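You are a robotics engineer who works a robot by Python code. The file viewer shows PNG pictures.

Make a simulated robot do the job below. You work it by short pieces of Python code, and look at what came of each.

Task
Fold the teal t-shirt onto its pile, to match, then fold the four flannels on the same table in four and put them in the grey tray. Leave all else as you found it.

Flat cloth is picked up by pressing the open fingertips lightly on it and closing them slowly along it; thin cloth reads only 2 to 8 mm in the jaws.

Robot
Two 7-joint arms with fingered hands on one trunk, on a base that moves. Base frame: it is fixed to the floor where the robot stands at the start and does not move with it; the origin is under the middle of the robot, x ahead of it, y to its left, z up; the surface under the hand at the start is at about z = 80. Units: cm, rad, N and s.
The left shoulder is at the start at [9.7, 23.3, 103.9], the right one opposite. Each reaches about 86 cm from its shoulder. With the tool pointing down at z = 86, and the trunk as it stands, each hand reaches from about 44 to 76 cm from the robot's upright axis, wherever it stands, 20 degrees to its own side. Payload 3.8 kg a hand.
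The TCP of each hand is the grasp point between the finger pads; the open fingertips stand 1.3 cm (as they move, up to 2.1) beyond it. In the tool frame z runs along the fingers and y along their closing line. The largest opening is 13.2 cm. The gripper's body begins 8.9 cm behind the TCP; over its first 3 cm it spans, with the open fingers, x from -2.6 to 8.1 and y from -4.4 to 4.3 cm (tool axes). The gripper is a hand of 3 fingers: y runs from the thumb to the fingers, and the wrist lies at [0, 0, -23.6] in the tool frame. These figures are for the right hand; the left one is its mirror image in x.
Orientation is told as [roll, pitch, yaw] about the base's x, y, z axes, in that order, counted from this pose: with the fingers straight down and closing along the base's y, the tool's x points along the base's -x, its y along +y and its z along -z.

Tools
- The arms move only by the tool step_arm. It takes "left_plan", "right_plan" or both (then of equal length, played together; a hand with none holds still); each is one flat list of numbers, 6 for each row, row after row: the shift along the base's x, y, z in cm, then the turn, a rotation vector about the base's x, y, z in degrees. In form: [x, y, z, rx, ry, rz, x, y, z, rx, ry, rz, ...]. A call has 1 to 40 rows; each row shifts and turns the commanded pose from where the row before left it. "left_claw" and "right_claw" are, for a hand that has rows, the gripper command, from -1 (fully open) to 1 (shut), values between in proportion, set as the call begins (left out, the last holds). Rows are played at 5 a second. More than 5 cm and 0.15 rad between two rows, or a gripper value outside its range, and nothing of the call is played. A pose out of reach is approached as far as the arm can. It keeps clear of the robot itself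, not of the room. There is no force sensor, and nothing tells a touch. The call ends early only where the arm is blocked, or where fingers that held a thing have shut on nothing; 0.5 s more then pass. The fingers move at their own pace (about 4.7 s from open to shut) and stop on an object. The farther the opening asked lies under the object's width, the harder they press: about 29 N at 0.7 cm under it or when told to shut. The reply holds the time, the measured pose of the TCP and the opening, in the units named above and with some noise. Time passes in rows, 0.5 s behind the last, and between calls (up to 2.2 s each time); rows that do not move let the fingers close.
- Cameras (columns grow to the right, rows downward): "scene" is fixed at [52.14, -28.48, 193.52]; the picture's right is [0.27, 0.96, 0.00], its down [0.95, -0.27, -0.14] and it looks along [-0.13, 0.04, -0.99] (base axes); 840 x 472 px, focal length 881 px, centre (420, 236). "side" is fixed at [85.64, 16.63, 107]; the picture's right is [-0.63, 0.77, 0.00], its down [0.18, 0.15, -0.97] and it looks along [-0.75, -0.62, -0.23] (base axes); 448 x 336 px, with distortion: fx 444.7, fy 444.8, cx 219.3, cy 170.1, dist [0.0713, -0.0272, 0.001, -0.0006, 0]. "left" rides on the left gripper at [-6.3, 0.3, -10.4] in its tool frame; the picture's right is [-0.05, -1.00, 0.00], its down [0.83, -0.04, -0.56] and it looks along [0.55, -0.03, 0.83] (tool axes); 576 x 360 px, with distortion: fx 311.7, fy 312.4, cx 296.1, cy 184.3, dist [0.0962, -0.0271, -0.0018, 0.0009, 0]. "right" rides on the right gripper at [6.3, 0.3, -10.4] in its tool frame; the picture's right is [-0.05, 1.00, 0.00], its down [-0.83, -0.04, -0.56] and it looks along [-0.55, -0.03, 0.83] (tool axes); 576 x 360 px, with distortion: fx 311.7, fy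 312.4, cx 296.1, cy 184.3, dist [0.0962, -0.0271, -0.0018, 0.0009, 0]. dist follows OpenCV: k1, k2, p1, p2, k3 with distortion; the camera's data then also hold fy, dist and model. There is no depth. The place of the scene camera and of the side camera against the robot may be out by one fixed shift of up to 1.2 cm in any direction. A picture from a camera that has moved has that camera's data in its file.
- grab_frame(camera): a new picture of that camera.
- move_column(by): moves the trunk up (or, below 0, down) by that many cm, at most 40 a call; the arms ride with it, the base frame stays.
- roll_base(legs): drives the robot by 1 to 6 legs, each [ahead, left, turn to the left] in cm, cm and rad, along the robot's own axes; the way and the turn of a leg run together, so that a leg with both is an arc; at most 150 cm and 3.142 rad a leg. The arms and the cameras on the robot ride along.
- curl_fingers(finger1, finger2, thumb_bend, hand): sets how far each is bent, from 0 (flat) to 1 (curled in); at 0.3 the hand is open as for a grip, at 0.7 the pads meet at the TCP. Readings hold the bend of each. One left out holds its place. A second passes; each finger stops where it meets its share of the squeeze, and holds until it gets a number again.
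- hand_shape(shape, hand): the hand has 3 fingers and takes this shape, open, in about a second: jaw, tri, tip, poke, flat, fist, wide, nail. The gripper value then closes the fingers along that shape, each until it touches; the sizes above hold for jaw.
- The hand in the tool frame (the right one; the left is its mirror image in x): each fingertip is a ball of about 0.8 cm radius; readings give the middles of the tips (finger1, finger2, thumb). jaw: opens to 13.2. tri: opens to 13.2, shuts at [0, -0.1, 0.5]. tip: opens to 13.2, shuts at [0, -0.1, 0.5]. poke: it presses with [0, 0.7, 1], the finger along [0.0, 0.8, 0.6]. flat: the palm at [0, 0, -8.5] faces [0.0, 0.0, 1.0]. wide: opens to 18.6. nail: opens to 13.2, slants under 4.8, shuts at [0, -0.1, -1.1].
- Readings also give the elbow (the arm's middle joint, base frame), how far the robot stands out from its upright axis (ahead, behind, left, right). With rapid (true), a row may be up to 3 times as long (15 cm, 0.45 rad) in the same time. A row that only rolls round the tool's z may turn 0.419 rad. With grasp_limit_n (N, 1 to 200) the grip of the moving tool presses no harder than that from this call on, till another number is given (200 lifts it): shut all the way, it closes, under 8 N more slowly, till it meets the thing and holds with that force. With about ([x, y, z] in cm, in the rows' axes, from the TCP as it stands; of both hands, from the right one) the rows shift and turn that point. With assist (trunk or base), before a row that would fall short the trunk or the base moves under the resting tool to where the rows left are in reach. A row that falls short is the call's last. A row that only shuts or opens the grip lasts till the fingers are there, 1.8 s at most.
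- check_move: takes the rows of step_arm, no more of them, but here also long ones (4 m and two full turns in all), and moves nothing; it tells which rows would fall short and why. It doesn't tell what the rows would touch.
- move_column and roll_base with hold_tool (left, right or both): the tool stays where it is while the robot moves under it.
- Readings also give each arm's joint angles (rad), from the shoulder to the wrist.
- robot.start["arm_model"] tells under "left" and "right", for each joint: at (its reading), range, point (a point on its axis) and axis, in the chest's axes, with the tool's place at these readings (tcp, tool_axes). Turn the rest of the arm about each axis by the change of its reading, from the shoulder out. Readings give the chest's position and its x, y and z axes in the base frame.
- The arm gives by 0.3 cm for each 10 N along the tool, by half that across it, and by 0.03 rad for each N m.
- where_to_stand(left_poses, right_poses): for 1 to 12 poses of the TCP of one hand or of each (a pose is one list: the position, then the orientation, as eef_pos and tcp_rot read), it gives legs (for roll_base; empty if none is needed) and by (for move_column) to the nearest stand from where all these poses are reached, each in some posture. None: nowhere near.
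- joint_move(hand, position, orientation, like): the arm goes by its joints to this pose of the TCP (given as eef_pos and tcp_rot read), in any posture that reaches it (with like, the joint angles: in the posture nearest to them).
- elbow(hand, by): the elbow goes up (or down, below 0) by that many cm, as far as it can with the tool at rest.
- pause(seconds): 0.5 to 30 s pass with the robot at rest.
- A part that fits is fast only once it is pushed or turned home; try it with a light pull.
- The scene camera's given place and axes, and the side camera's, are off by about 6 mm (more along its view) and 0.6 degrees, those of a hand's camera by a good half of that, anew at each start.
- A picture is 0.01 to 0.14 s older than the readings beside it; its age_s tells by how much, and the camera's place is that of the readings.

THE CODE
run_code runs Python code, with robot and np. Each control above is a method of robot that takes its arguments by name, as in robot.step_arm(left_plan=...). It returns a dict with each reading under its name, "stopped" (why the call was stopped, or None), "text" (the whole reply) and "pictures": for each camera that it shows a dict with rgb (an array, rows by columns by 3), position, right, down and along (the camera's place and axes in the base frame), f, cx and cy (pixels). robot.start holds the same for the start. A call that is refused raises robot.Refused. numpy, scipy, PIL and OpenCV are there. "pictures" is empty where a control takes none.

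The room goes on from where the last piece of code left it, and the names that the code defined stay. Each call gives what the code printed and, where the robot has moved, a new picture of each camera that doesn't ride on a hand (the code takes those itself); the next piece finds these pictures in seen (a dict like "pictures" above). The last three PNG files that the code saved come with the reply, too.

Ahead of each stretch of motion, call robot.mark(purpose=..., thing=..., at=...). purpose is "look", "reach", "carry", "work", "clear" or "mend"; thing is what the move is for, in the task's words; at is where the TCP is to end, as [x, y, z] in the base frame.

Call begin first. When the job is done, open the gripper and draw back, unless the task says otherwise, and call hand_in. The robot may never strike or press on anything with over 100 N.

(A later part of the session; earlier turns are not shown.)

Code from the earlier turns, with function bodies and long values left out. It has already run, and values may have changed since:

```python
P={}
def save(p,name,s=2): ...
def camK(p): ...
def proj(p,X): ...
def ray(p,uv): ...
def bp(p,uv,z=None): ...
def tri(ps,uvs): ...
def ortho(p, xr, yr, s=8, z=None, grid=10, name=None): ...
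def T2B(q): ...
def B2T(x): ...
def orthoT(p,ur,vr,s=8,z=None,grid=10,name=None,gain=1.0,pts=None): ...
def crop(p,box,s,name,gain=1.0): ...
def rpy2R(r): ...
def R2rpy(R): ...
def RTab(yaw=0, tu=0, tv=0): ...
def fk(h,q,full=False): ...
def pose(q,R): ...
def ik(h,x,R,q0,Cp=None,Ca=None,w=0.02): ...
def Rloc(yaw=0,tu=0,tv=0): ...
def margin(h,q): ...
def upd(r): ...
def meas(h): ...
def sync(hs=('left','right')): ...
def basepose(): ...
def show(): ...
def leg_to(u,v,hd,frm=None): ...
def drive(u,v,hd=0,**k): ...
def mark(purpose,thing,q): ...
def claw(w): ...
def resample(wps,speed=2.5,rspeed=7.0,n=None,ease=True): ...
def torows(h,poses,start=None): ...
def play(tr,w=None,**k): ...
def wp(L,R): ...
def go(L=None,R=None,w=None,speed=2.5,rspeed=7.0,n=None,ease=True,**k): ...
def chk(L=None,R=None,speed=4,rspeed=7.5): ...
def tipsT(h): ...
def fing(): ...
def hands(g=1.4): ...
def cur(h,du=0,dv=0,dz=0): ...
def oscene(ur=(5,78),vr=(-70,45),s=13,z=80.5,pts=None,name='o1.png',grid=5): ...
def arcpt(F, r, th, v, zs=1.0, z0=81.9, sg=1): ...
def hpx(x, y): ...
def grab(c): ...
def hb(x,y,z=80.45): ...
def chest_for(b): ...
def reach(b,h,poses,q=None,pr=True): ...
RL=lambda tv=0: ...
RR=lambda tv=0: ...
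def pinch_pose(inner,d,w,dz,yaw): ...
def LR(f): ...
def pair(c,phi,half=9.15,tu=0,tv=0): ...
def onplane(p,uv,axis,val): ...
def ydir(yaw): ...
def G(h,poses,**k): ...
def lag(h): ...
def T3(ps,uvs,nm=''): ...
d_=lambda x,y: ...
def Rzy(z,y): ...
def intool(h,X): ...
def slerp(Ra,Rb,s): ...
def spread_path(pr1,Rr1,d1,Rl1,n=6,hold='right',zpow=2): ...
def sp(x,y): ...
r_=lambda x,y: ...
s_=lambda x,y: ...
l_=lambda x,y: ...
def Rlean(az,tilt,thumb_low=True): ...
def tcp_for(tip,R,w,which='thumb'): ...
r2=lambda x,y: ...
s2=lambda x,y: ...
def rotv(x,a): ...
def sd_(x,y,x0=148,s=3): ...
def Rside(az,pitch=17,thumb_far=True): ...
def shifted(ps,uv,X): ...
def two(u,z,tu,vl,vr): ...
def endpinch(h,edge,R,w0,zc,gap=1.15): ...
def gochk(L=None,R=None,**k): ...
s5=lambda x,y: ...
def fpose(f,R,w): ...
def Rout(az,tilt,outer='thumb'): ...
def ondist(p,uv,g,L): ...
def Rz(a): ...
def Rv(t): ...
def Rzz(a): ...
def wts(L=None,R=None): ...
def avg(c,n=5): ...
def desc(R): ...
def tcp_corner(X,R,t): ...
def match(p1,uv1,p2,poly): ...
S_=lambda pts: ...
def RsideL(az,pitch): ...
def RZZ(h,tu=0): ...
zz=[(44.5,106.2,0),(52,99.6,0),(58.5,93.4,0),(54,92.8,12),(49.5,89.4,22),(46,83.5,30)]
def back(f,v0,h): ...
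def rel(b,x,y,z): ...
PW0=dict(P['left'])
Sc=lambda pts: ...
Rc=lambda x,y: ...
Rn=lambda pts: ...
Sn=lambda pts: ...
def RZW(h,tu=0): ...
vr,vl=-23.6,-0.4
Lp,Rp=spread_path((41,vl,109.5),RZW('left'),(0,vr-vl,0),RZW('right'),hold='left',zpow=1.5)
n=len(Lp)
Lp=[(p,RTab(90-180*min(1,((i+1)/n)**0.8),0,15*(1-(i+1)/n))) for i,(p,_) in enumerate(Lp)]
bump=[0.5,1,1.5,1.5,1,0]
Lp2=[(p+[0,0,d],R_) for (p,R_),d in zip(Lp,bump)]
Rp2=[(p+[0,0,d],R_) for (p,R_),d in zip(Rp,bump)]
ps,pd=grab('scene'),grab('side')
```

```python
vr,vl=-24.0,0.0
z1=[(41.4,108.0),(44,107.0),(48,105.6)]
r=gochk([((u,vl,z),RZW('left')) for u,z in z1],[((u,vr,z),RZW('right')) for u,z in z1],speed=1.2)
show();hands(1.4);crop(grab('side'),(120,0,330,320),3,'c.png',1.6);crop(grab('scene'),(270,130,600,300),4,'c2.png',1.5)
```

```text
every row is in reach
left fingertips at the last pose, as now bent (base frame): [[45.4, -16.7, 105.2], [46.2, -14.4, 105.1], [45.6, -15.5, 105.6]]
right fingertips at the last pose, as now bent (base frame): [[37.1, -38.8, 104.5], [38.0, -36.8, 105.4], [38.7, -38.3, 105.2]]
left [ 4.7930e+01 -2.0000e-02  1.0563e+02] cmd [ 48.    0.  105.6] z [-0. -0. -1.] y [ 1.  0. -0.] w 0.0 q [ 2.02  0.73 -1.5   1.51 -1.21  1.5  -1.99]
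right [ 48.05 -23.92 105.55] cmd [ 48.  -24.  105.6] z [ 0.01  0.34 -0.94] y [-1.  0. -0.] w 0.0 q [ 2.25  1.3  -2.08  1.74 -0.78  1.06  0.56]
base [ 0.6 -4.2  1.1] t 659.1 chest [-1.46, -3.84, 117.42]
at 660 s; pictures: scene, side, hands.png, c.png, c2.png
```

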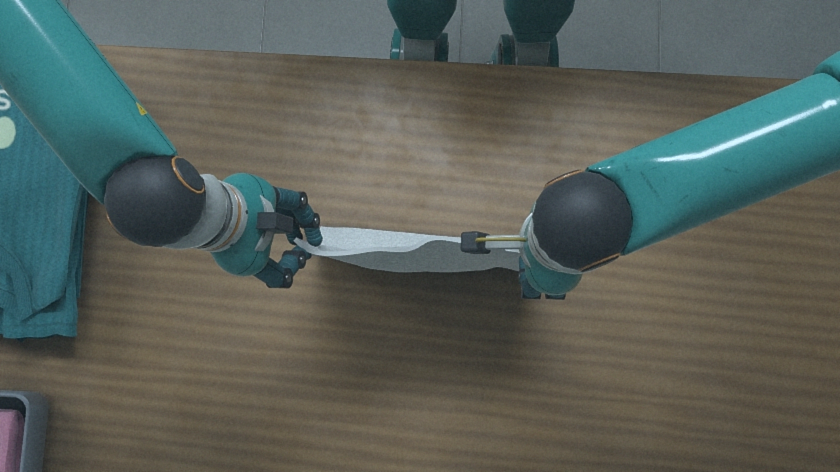

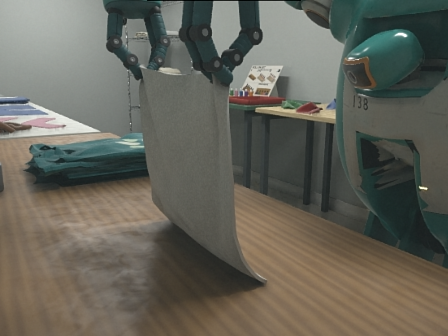

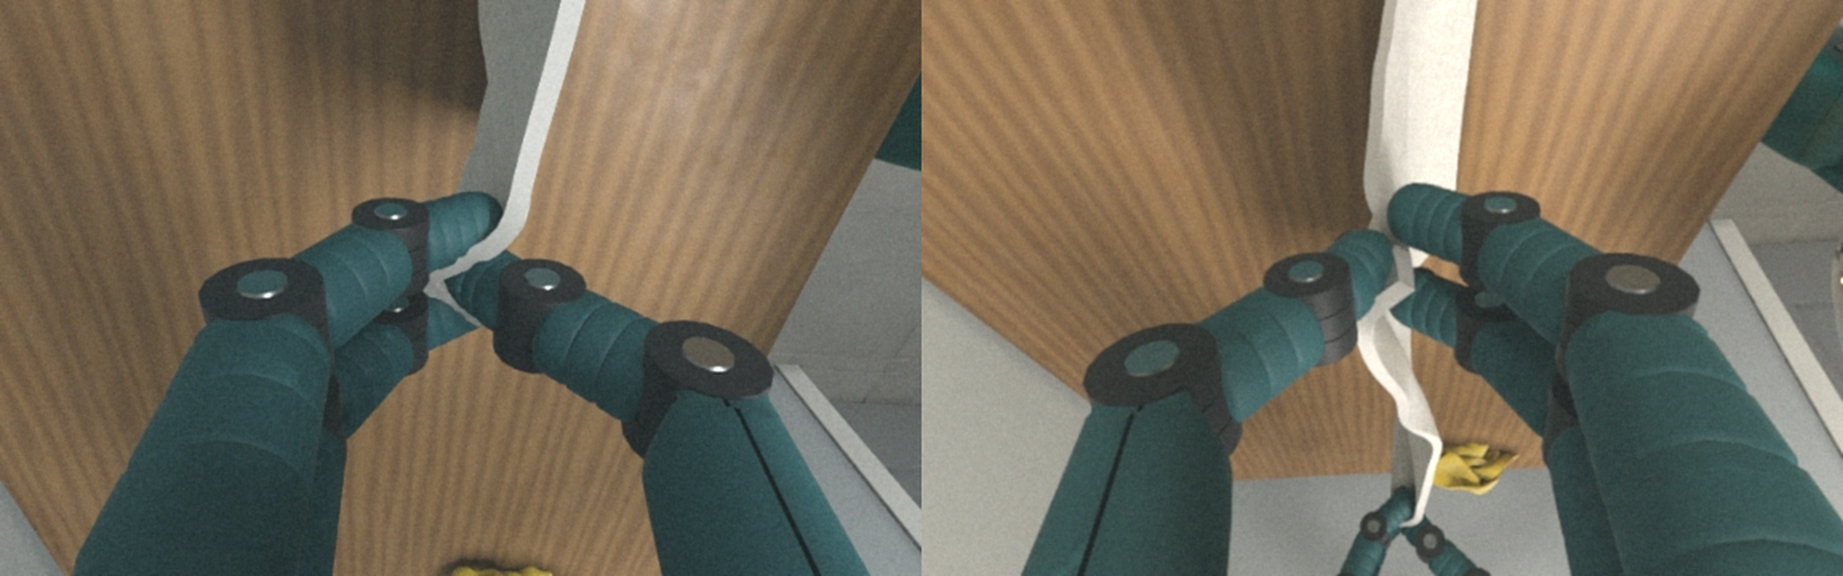

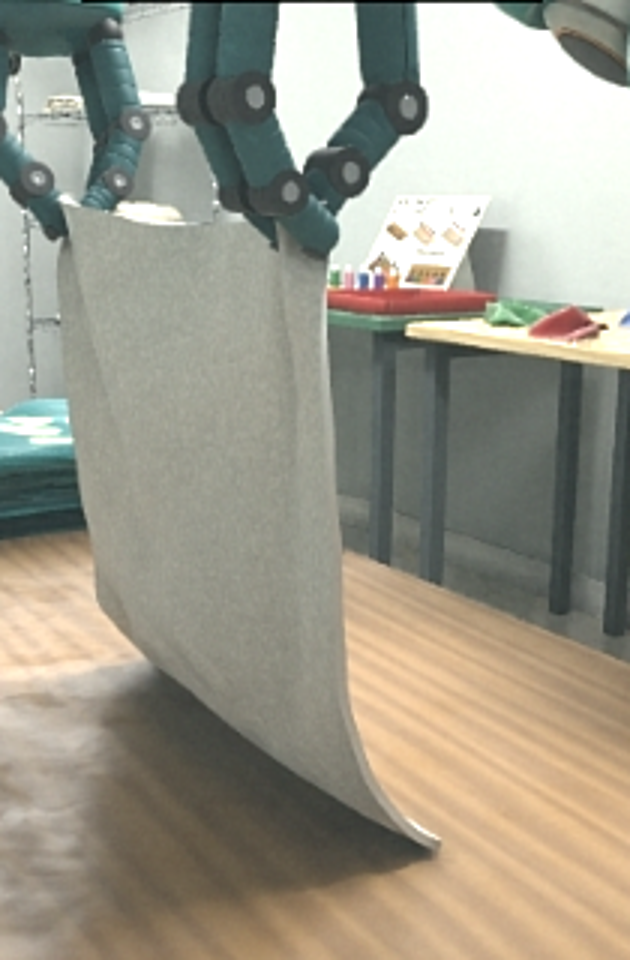

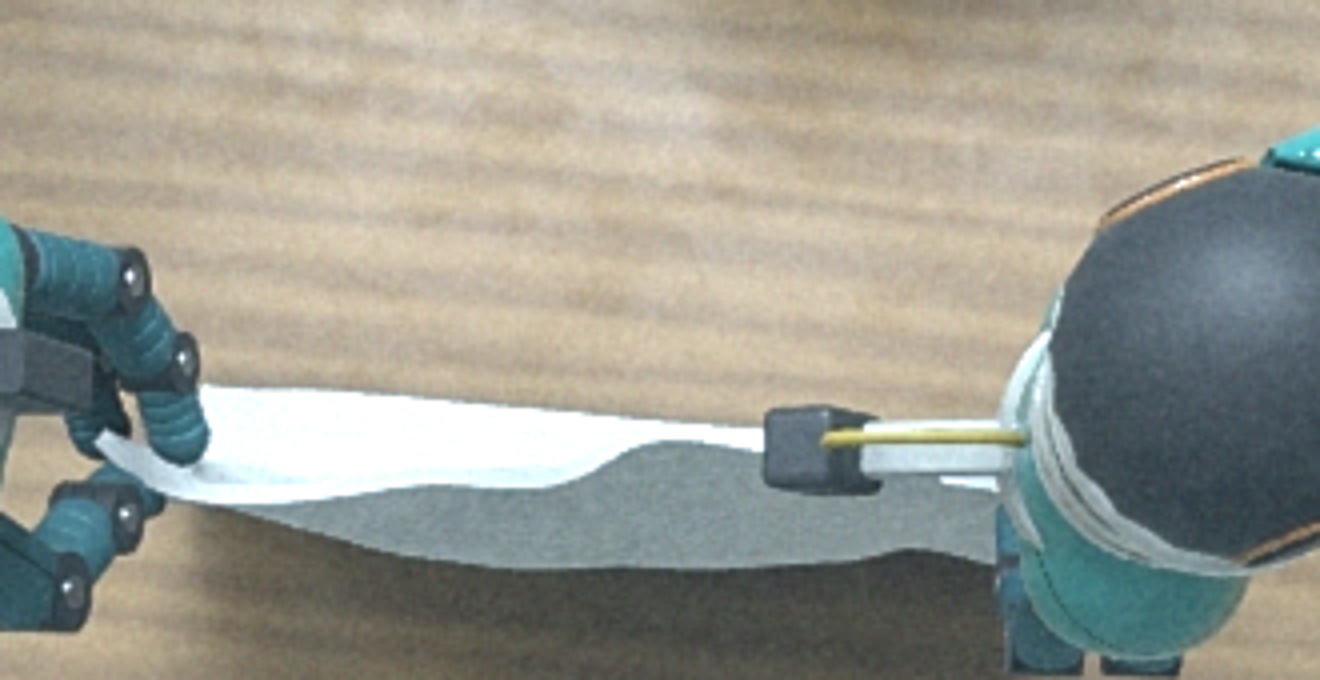

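```python
z1=[(52.5,100),(58.5,93.4)]
r=gochk([((u,vl,z),RZW('left')) for u,z in z1],[((u,vr,z-0.3),RZW('right')) for u,z in z1],speed=2.0)
show();hands(1.3);crop(grab('side'),(0,0,448,336),2.5,'c.png',1.6);oscene(ur=(25,70),vr=(-40,10),s=22,z=80.5)
```

```text
every row is in reach
left fingertips at the last pose, as now bent (base frame): [[55.4, -20.0, 93.0], [56.1, -17.8, 92.9], [55.6, -18.8, 93.4]]
right fingertips at the last pose, as now bent (base frame): [[47.0, -42.2, 92.0], [47.9, -40.1, 92.9], [48.6, -41.6, 92.7]]
left [58.46 -0.12 93.44] cmd [58.5  0.  93.4] z [-0.   -0.01 -1.  ] y [ 1.  0. -0.] w 0.0 q [ 1.81  0.44 -1.56  0.93 -1.32  1.4  -2.33]
right [ 58.55 -23.96  93.04] cmd [ 58.5 -24.   93.1] z [ 0.    0.34 -0.94] y [-1.    0.01 -0.  ] w 0.0 q [ 1.88  0.97 -2.01  1.22 -0.69  1.    0.29]
base [ 0.6 -4.2  1.1] t 662.4 chest [-1.44, -3.85, 117.4]
at 663 s; pictures: scene, side, hands.png, c.png, o1.png
```

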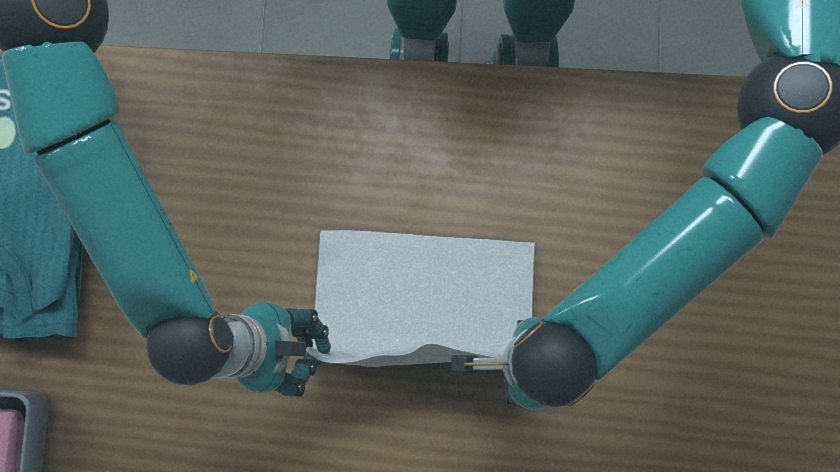

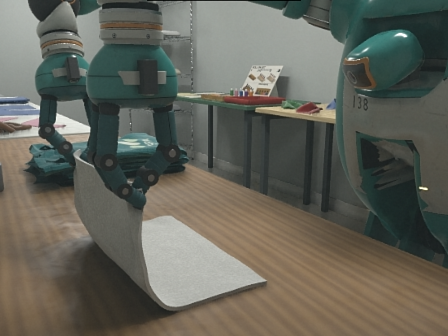

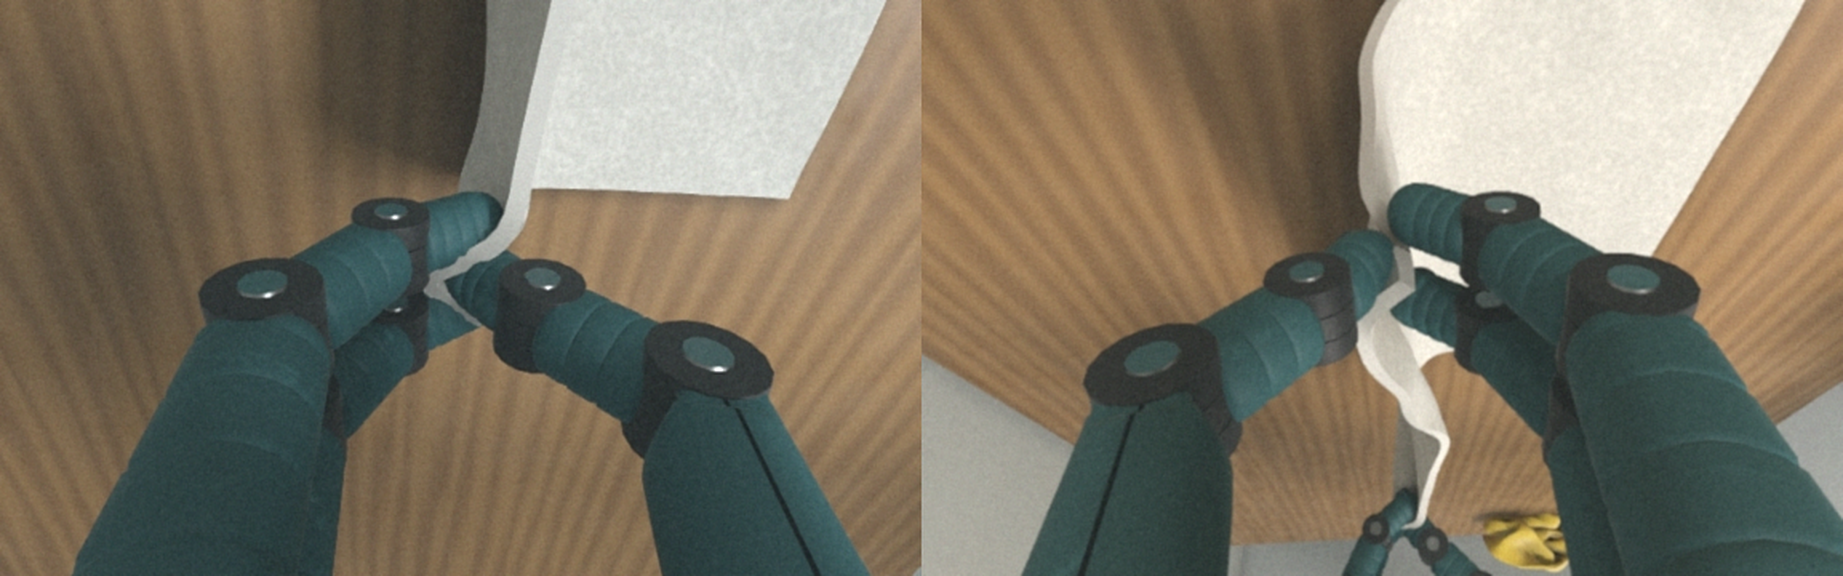

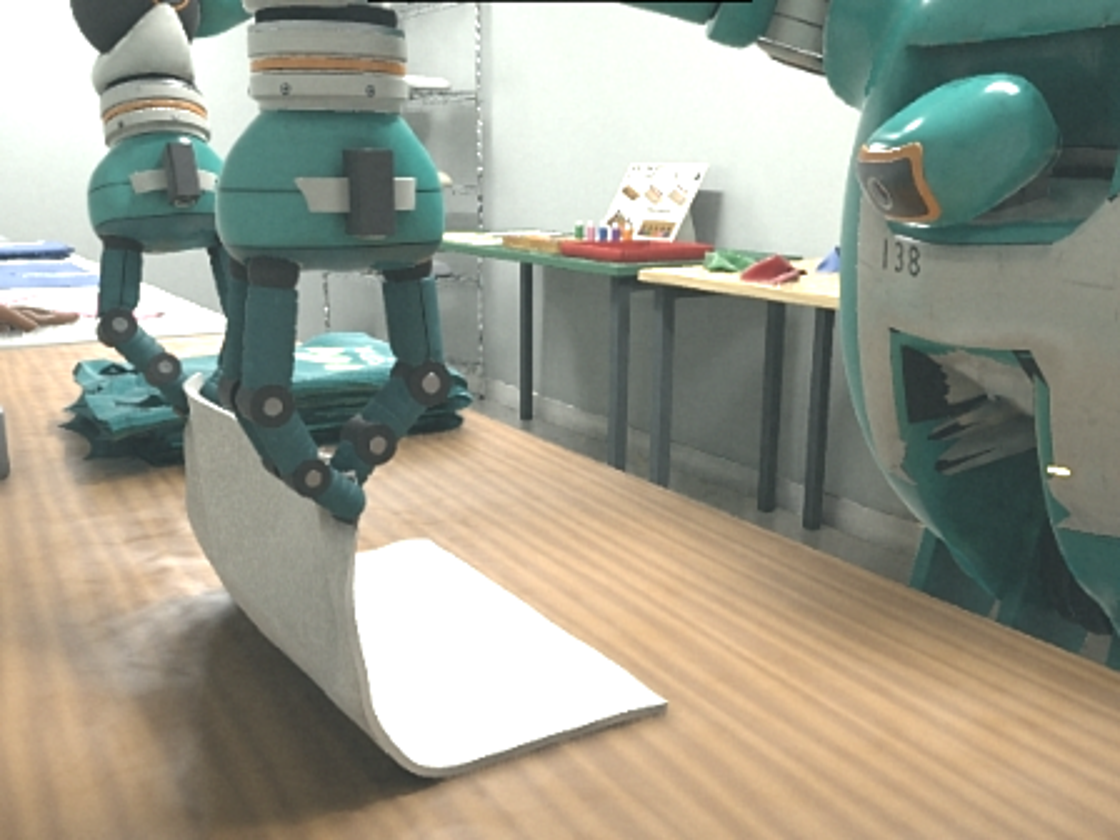

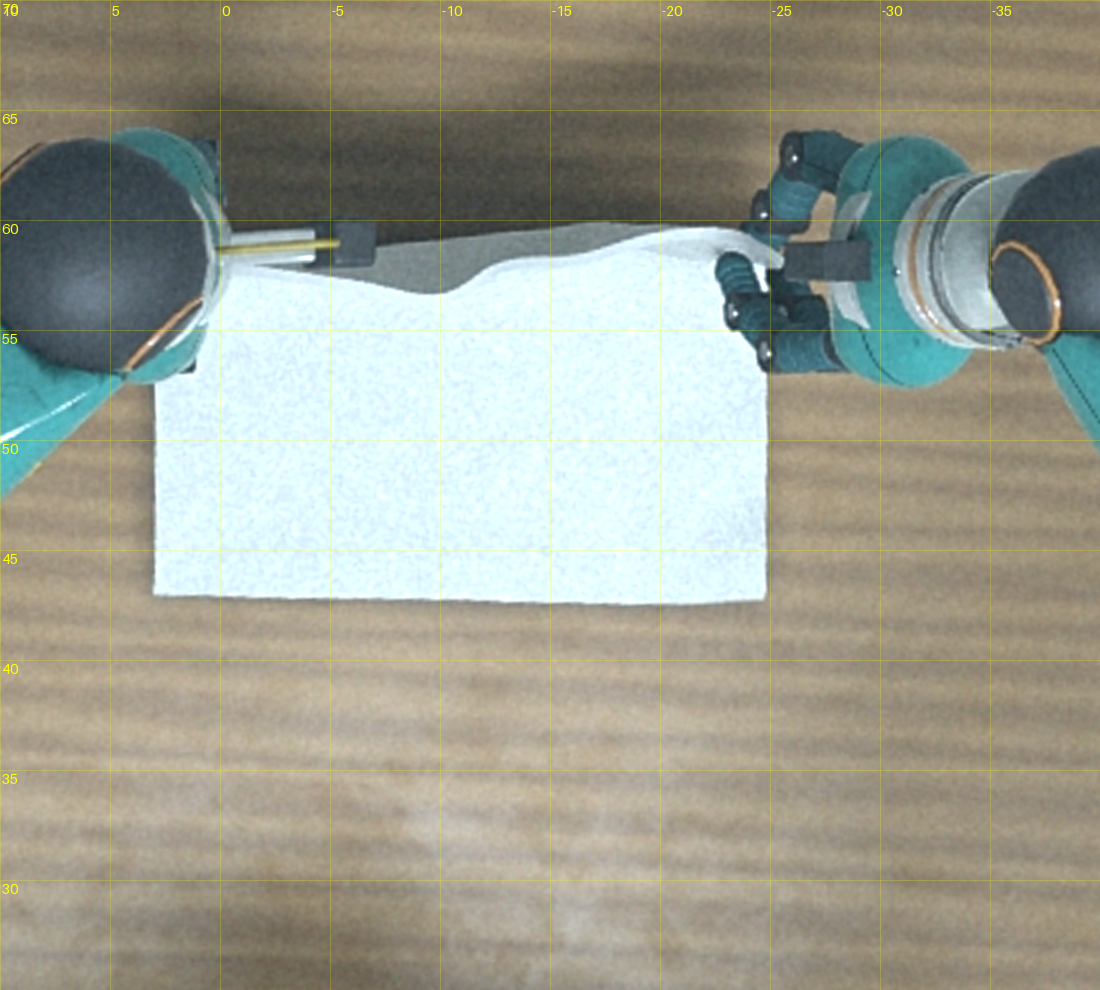

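```python
cl=hb(790,198,80.55);print(cl)
cr=np.array([43.4,-25.2,80.4])
fl=np.array([cl[0]+3.1,cl[1]-2.6,83.5]);fr=np.array([cr[0]+2.7,max(-24.1,fl[1]-24.3),83.4]);print(fl,fr)
def back(f,v0,h,RZ):
    return [((54+(f[0]-46)*.4,v0*.6+f[1]*.4,92.8),RZ(h,12)),((f[0]+3.3,f[1],89.4),RZ(h,22)),(f,RZ(h,30))]
if abs(cl[0]-43.2)<1 and abs(cl[1]-2.8)<1:
    r=gochk(back(fl,vl,'left',RZW),back(fr,vr,'right',RZW),speed=1.7,rspeed=5)
    show();hands(1.3);crop(grab('side'),(0,0,448,336),2.5,'c.png',1.5);orthoT(grab('scene'),(25,70),(-40,10),s=22,z=81,name='o1.png',grid=5,gain=1.15)
```

```text
[43.07  2.73 80.55]
[46.17  0.13 83.5 ] [ 46.1 -24.1  83.4]
every row is in reach
left fingertips at the last pose, as now bent (base frame): [[43.9, -16.0, 83.4], [44.7, -13.7, 83.3], [43.9, -14.7, 83.6]]
right fingertips at the last pose, as now bent (base frame): [[35.8, -38.5, 82.2], [36.2, -36.3, 83.1], [36.9, -37.8, 83.5]]
left [4.613e+01 1.000e-02 8.357e+01] cmd [46.17  0.13 83.5 ] z [ 0.5  -0.   -0.87] y [0.87 0.   0.5 ] w 0.0 q [ 1.77  0.6  -1.86  1.98 -2.29  1.17 -1.13]
right [ 46.12 -24.1   83.38] cmd [ 46.1 -24.1  83.4] z [ 0.47  0.34 -0.81] y [-0.86  0.   -0.5 ] w 0.0 q [ 1.52  1.34 -1.89  2.16 -2.6   0.52  1.7 ]
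base [ 0.6 -4.2  1.1] t 665.9 chest [-1.4, -3.88, 117.33]
at 666 s; pictures: scene, side, hands.png, c.png, o1.png
```

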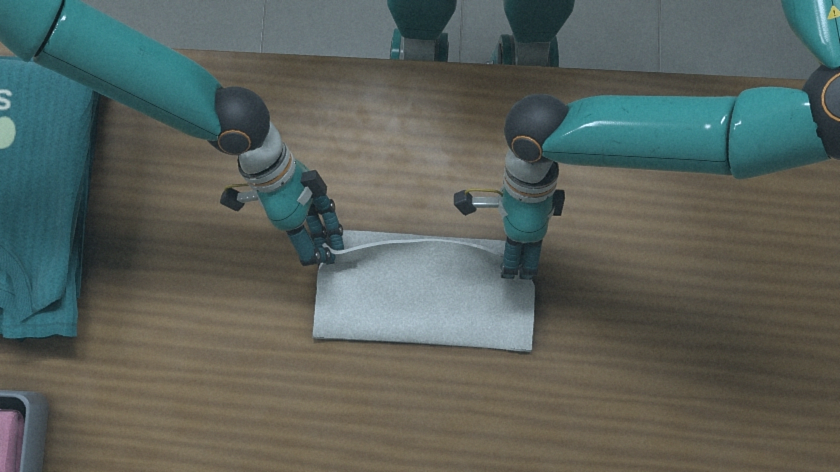

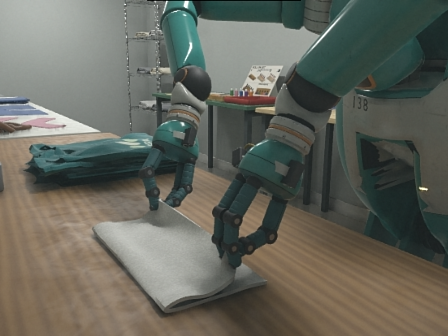

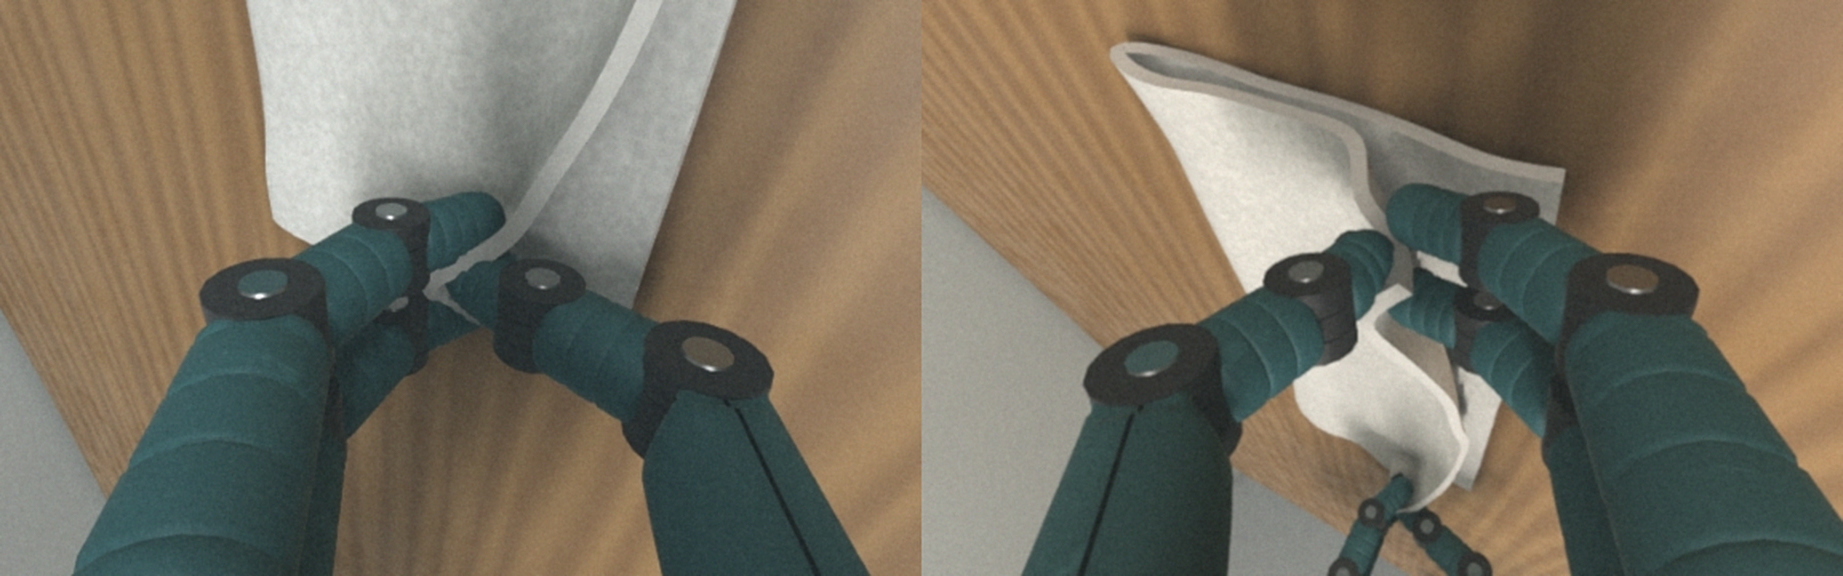

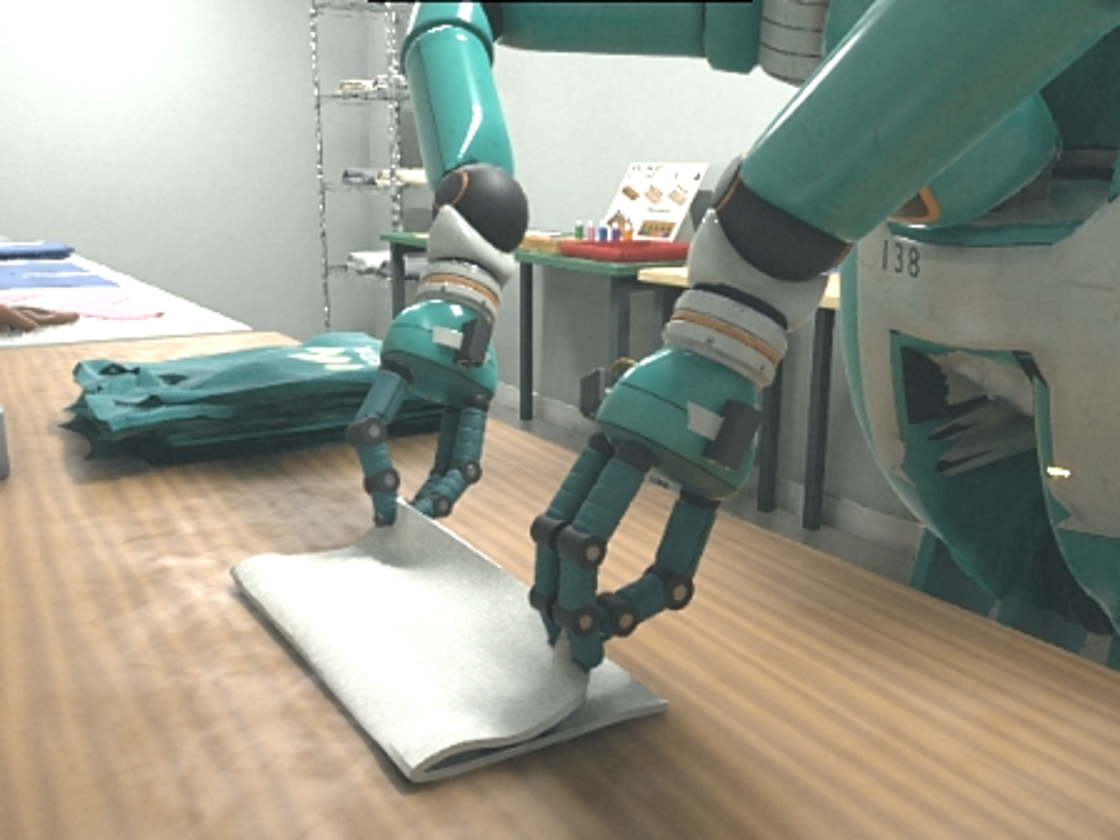

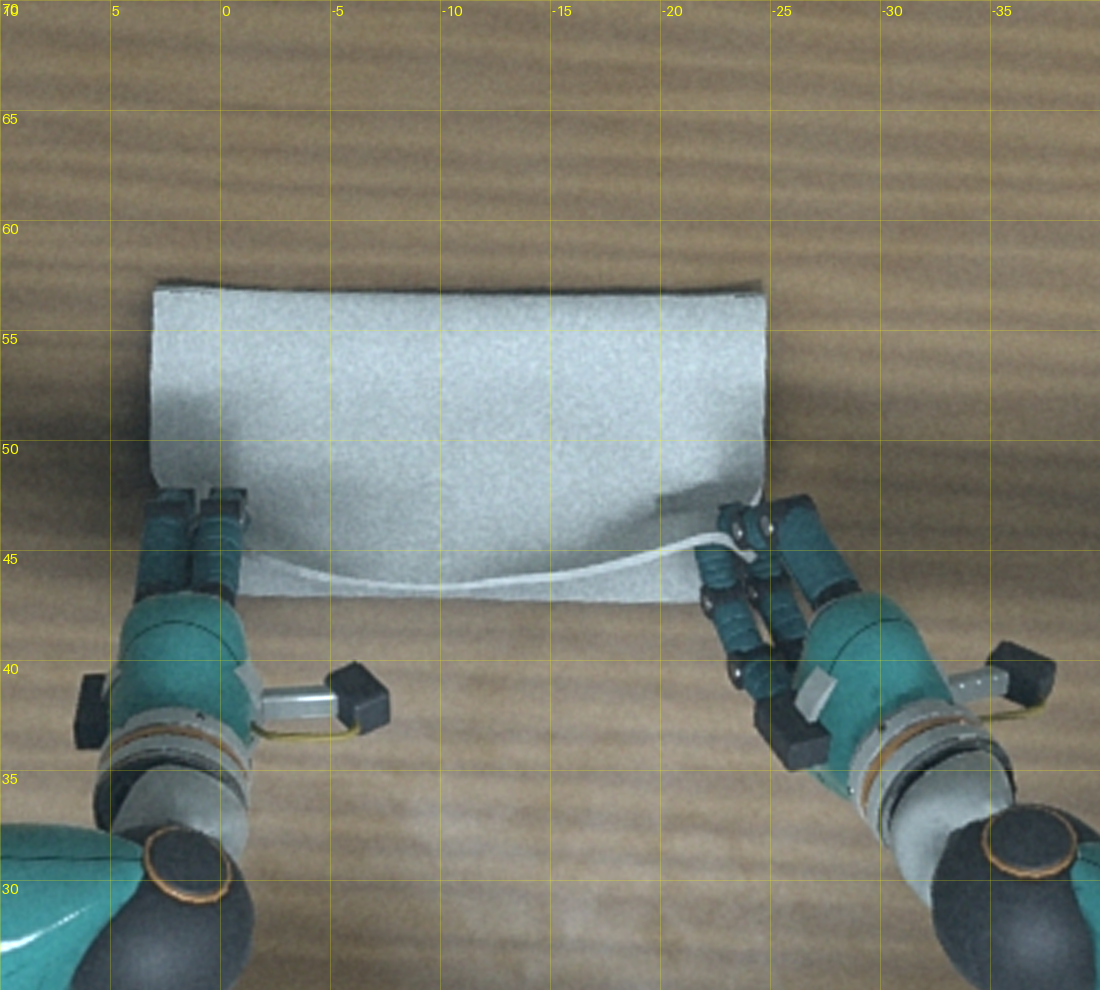

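```python
mark('clear','white flannel',[42,-12,98])
r=go([(cur('left',0,0,0.3),None)],[(cur('right',0,0,0.5),None)],w=3.5,n=5,ease=False)
b=basepose()
Lp=[(cur('left',-3.5,0.5,3.0),None),((41,7,93),RTab(-90,16)),(rel(b,41,24,99),RTab(-90,0))]
Rp=[(cur('right',-3.5,-0.5,3.0),None),((42,-27,94),RTab(90,18,20)),(rel(b,45,-25,105),RTab(90,5,20))]
r=gochk(Lp,Rp,speed=2.5,rspeed=7)
show();crop(grab('side'),(0,100,448,336),2.5,'c.png',1.5);orthoT(grab('scene'),(35,65),(-35,10),s=24,z=81,name='o1.png',grid=5,gain=1.1)
crop(PW0,(295,60,510,230),6,'c2.png',1.4)
```

```text
every row is in reach
left fingertips at the last pose, as now bent (base frame): [[47.6, 4.3, 98.6], [48.4, 6.6, 98.6], [43.0, 7.1, 98.7]]
right fingertips at the last pose, as now bent (base frame): [[32.0, -41.7, 103.9], [32.7, -39.5, 104.7], [37.2, -42.5, 104.8]]
left [41.15 20.5  99.01] cmd [41.16 20.55 99.  ] z [ 0. -0. -1.] y [ 1. -0.  0.] w 3.54 q [ 1.97  1.35 -1.74  2.04 -1.31  1.28 -2.15]
right [ 46.18 -28.31 104.99] cmd [ 46.11 -28.36 105.  ] z [ 0.09  0.34 -0.94] y [-1.    0.03 -0.08] w 3.54 q [ 2.15  1.51 -1.94  1.88 -0.96  1.07  0.62]
base [ 0.6 -4.2  1.1] t 670.9 chest [-1.42, -3.86, 117.37]
at 671 s; pictures: scene, side, c.png, o1.png, c2.png
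```

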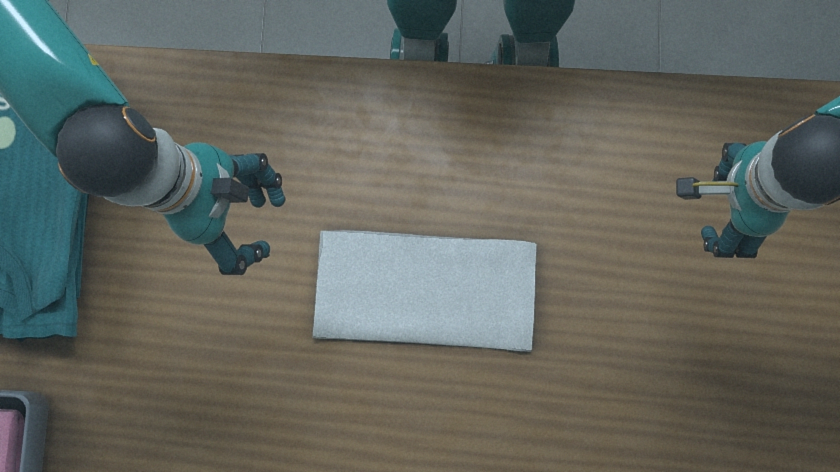

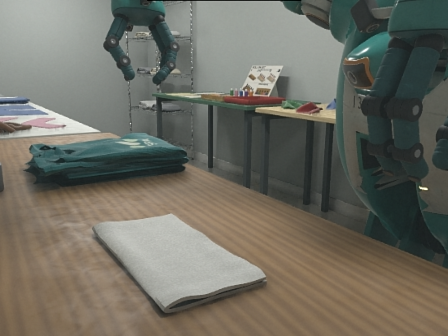

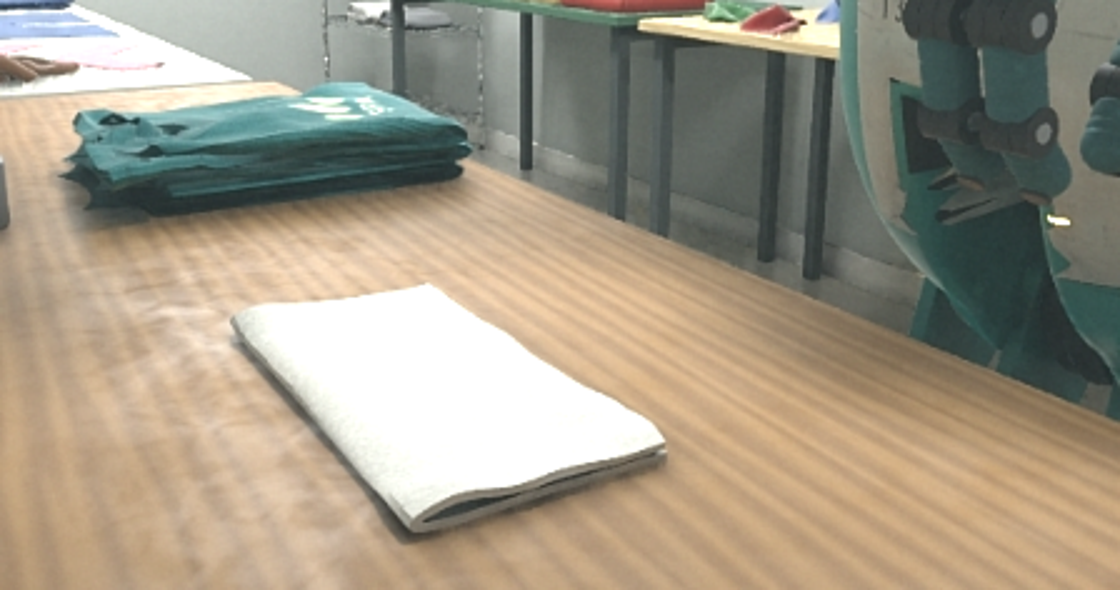

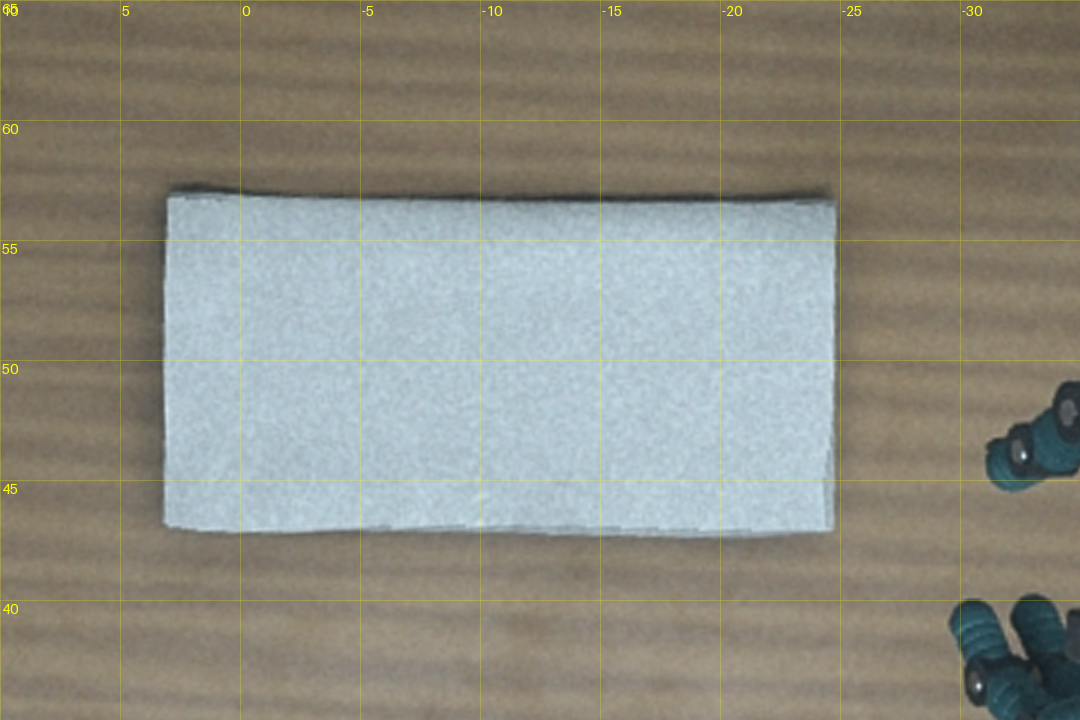

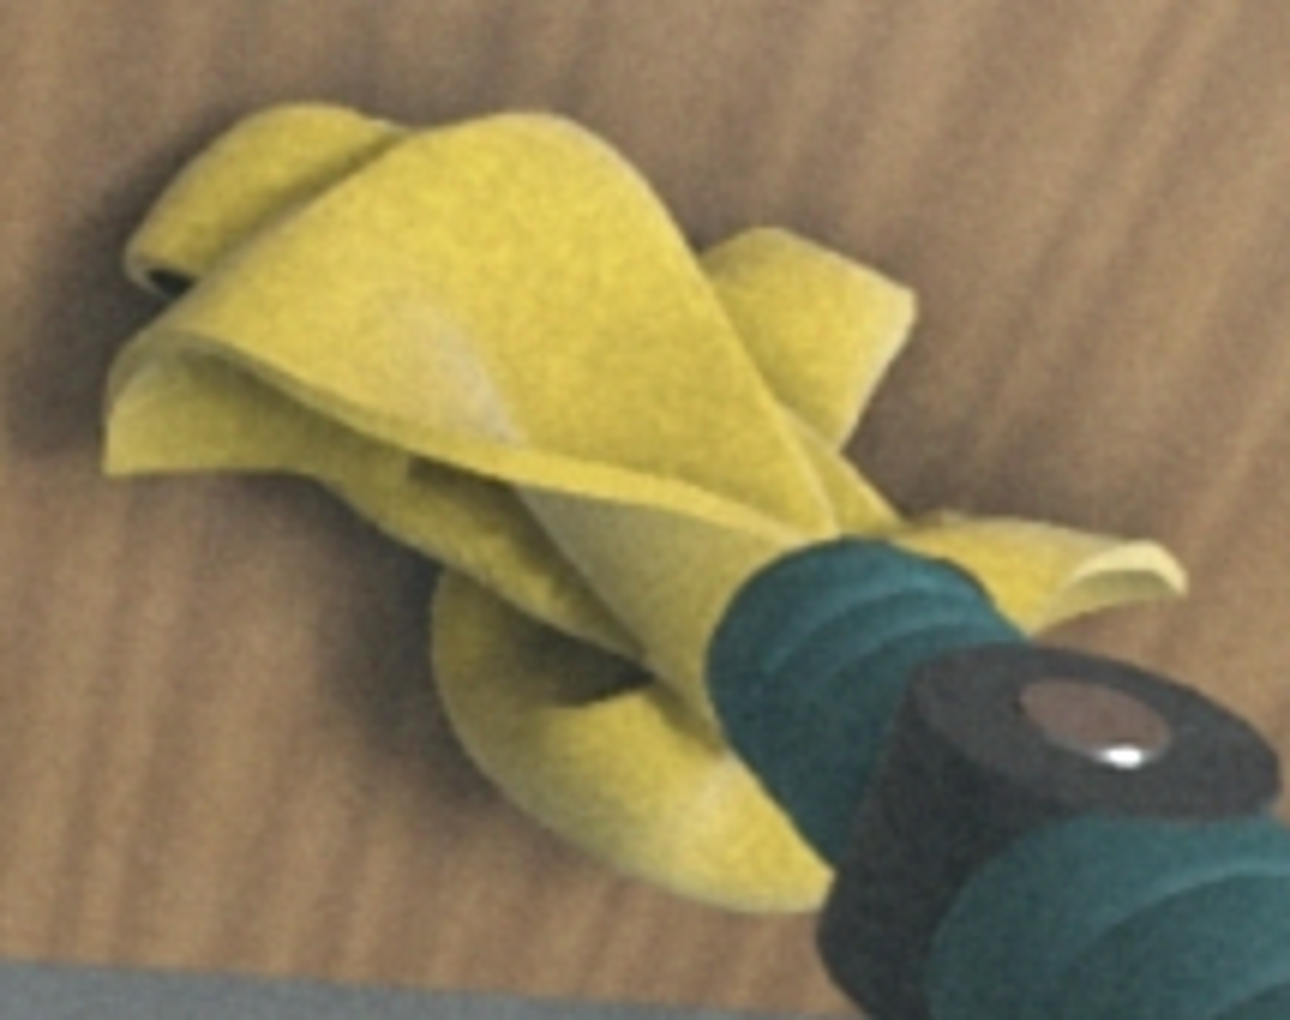

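```python
mark('reach','corner of the yellow flannel',[44,61,96])
r=drive(0,25,0);print(r['stopped']);show()
PY0=dict(grab('left'))
r=gochk(L=[((43,60.5,96),RTab(-90))],w=6.5,speed=2.5)
show();a=avg('left',4);PY1=dict(P['left']);crop(a,(0,0,576,360),2.6,'c3.png',1.3);crop(PY0,(0,0,576,360),2.6,'c2.png',1.3)
```

```text
None
left [41.29 49.56 98.96] cmd [41.29 49.56 98.96] z [ 0.  0. -1.] y [ 1.   -0.03  0.  ] w 3.54 q [ 1.97  1.35 -1.74  2.04 -1.31  1.29 -2.15]
right [ 45.05   0.62 104.98] cmd [ 45.05   0.62 104.98] z [ 0.1   0.34 -0.94] y [-1.    0.06 -0.08] w 3.54 q [ 2.15  1.51 -1.94  1.89 -0.96  1.07  0.62]
base [ 0.2 25.7 -0.7] t 673.9 chest [7.79, 24.79, 117.39]
every row is in reach
left fingertips at the last pose, as now bent (base frame): [[62.2, 41.4, 95.5], [62.8, 43.7, 95.6], [57.5, 44.3, 95.6]]
left [43.   60.43 96.03] cmd [43.  60.5 96. ] z [-0. -0. -1.] y [ 1. -0.  0.] w 6.42 q [ 1.83  1.53 -1.76  1.91 -1.35  1.26 -2.45]
right [ 45.02   0.46 104.97] cmd [ 45.05   0.62 104.98] z [ 0.1   0.34 -0.93] y [-1.    0.06 -0.08] w 3.54 q [ 2.15  1.51 -1.94  1.89 -0.96  1.07  0.62]
base [ 0.2 25.6 -0.7] t 675.7 chest [7.75, 24.66, 117.39]
at 676 s; pictures: scene, side, c3.png, c2.png
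```

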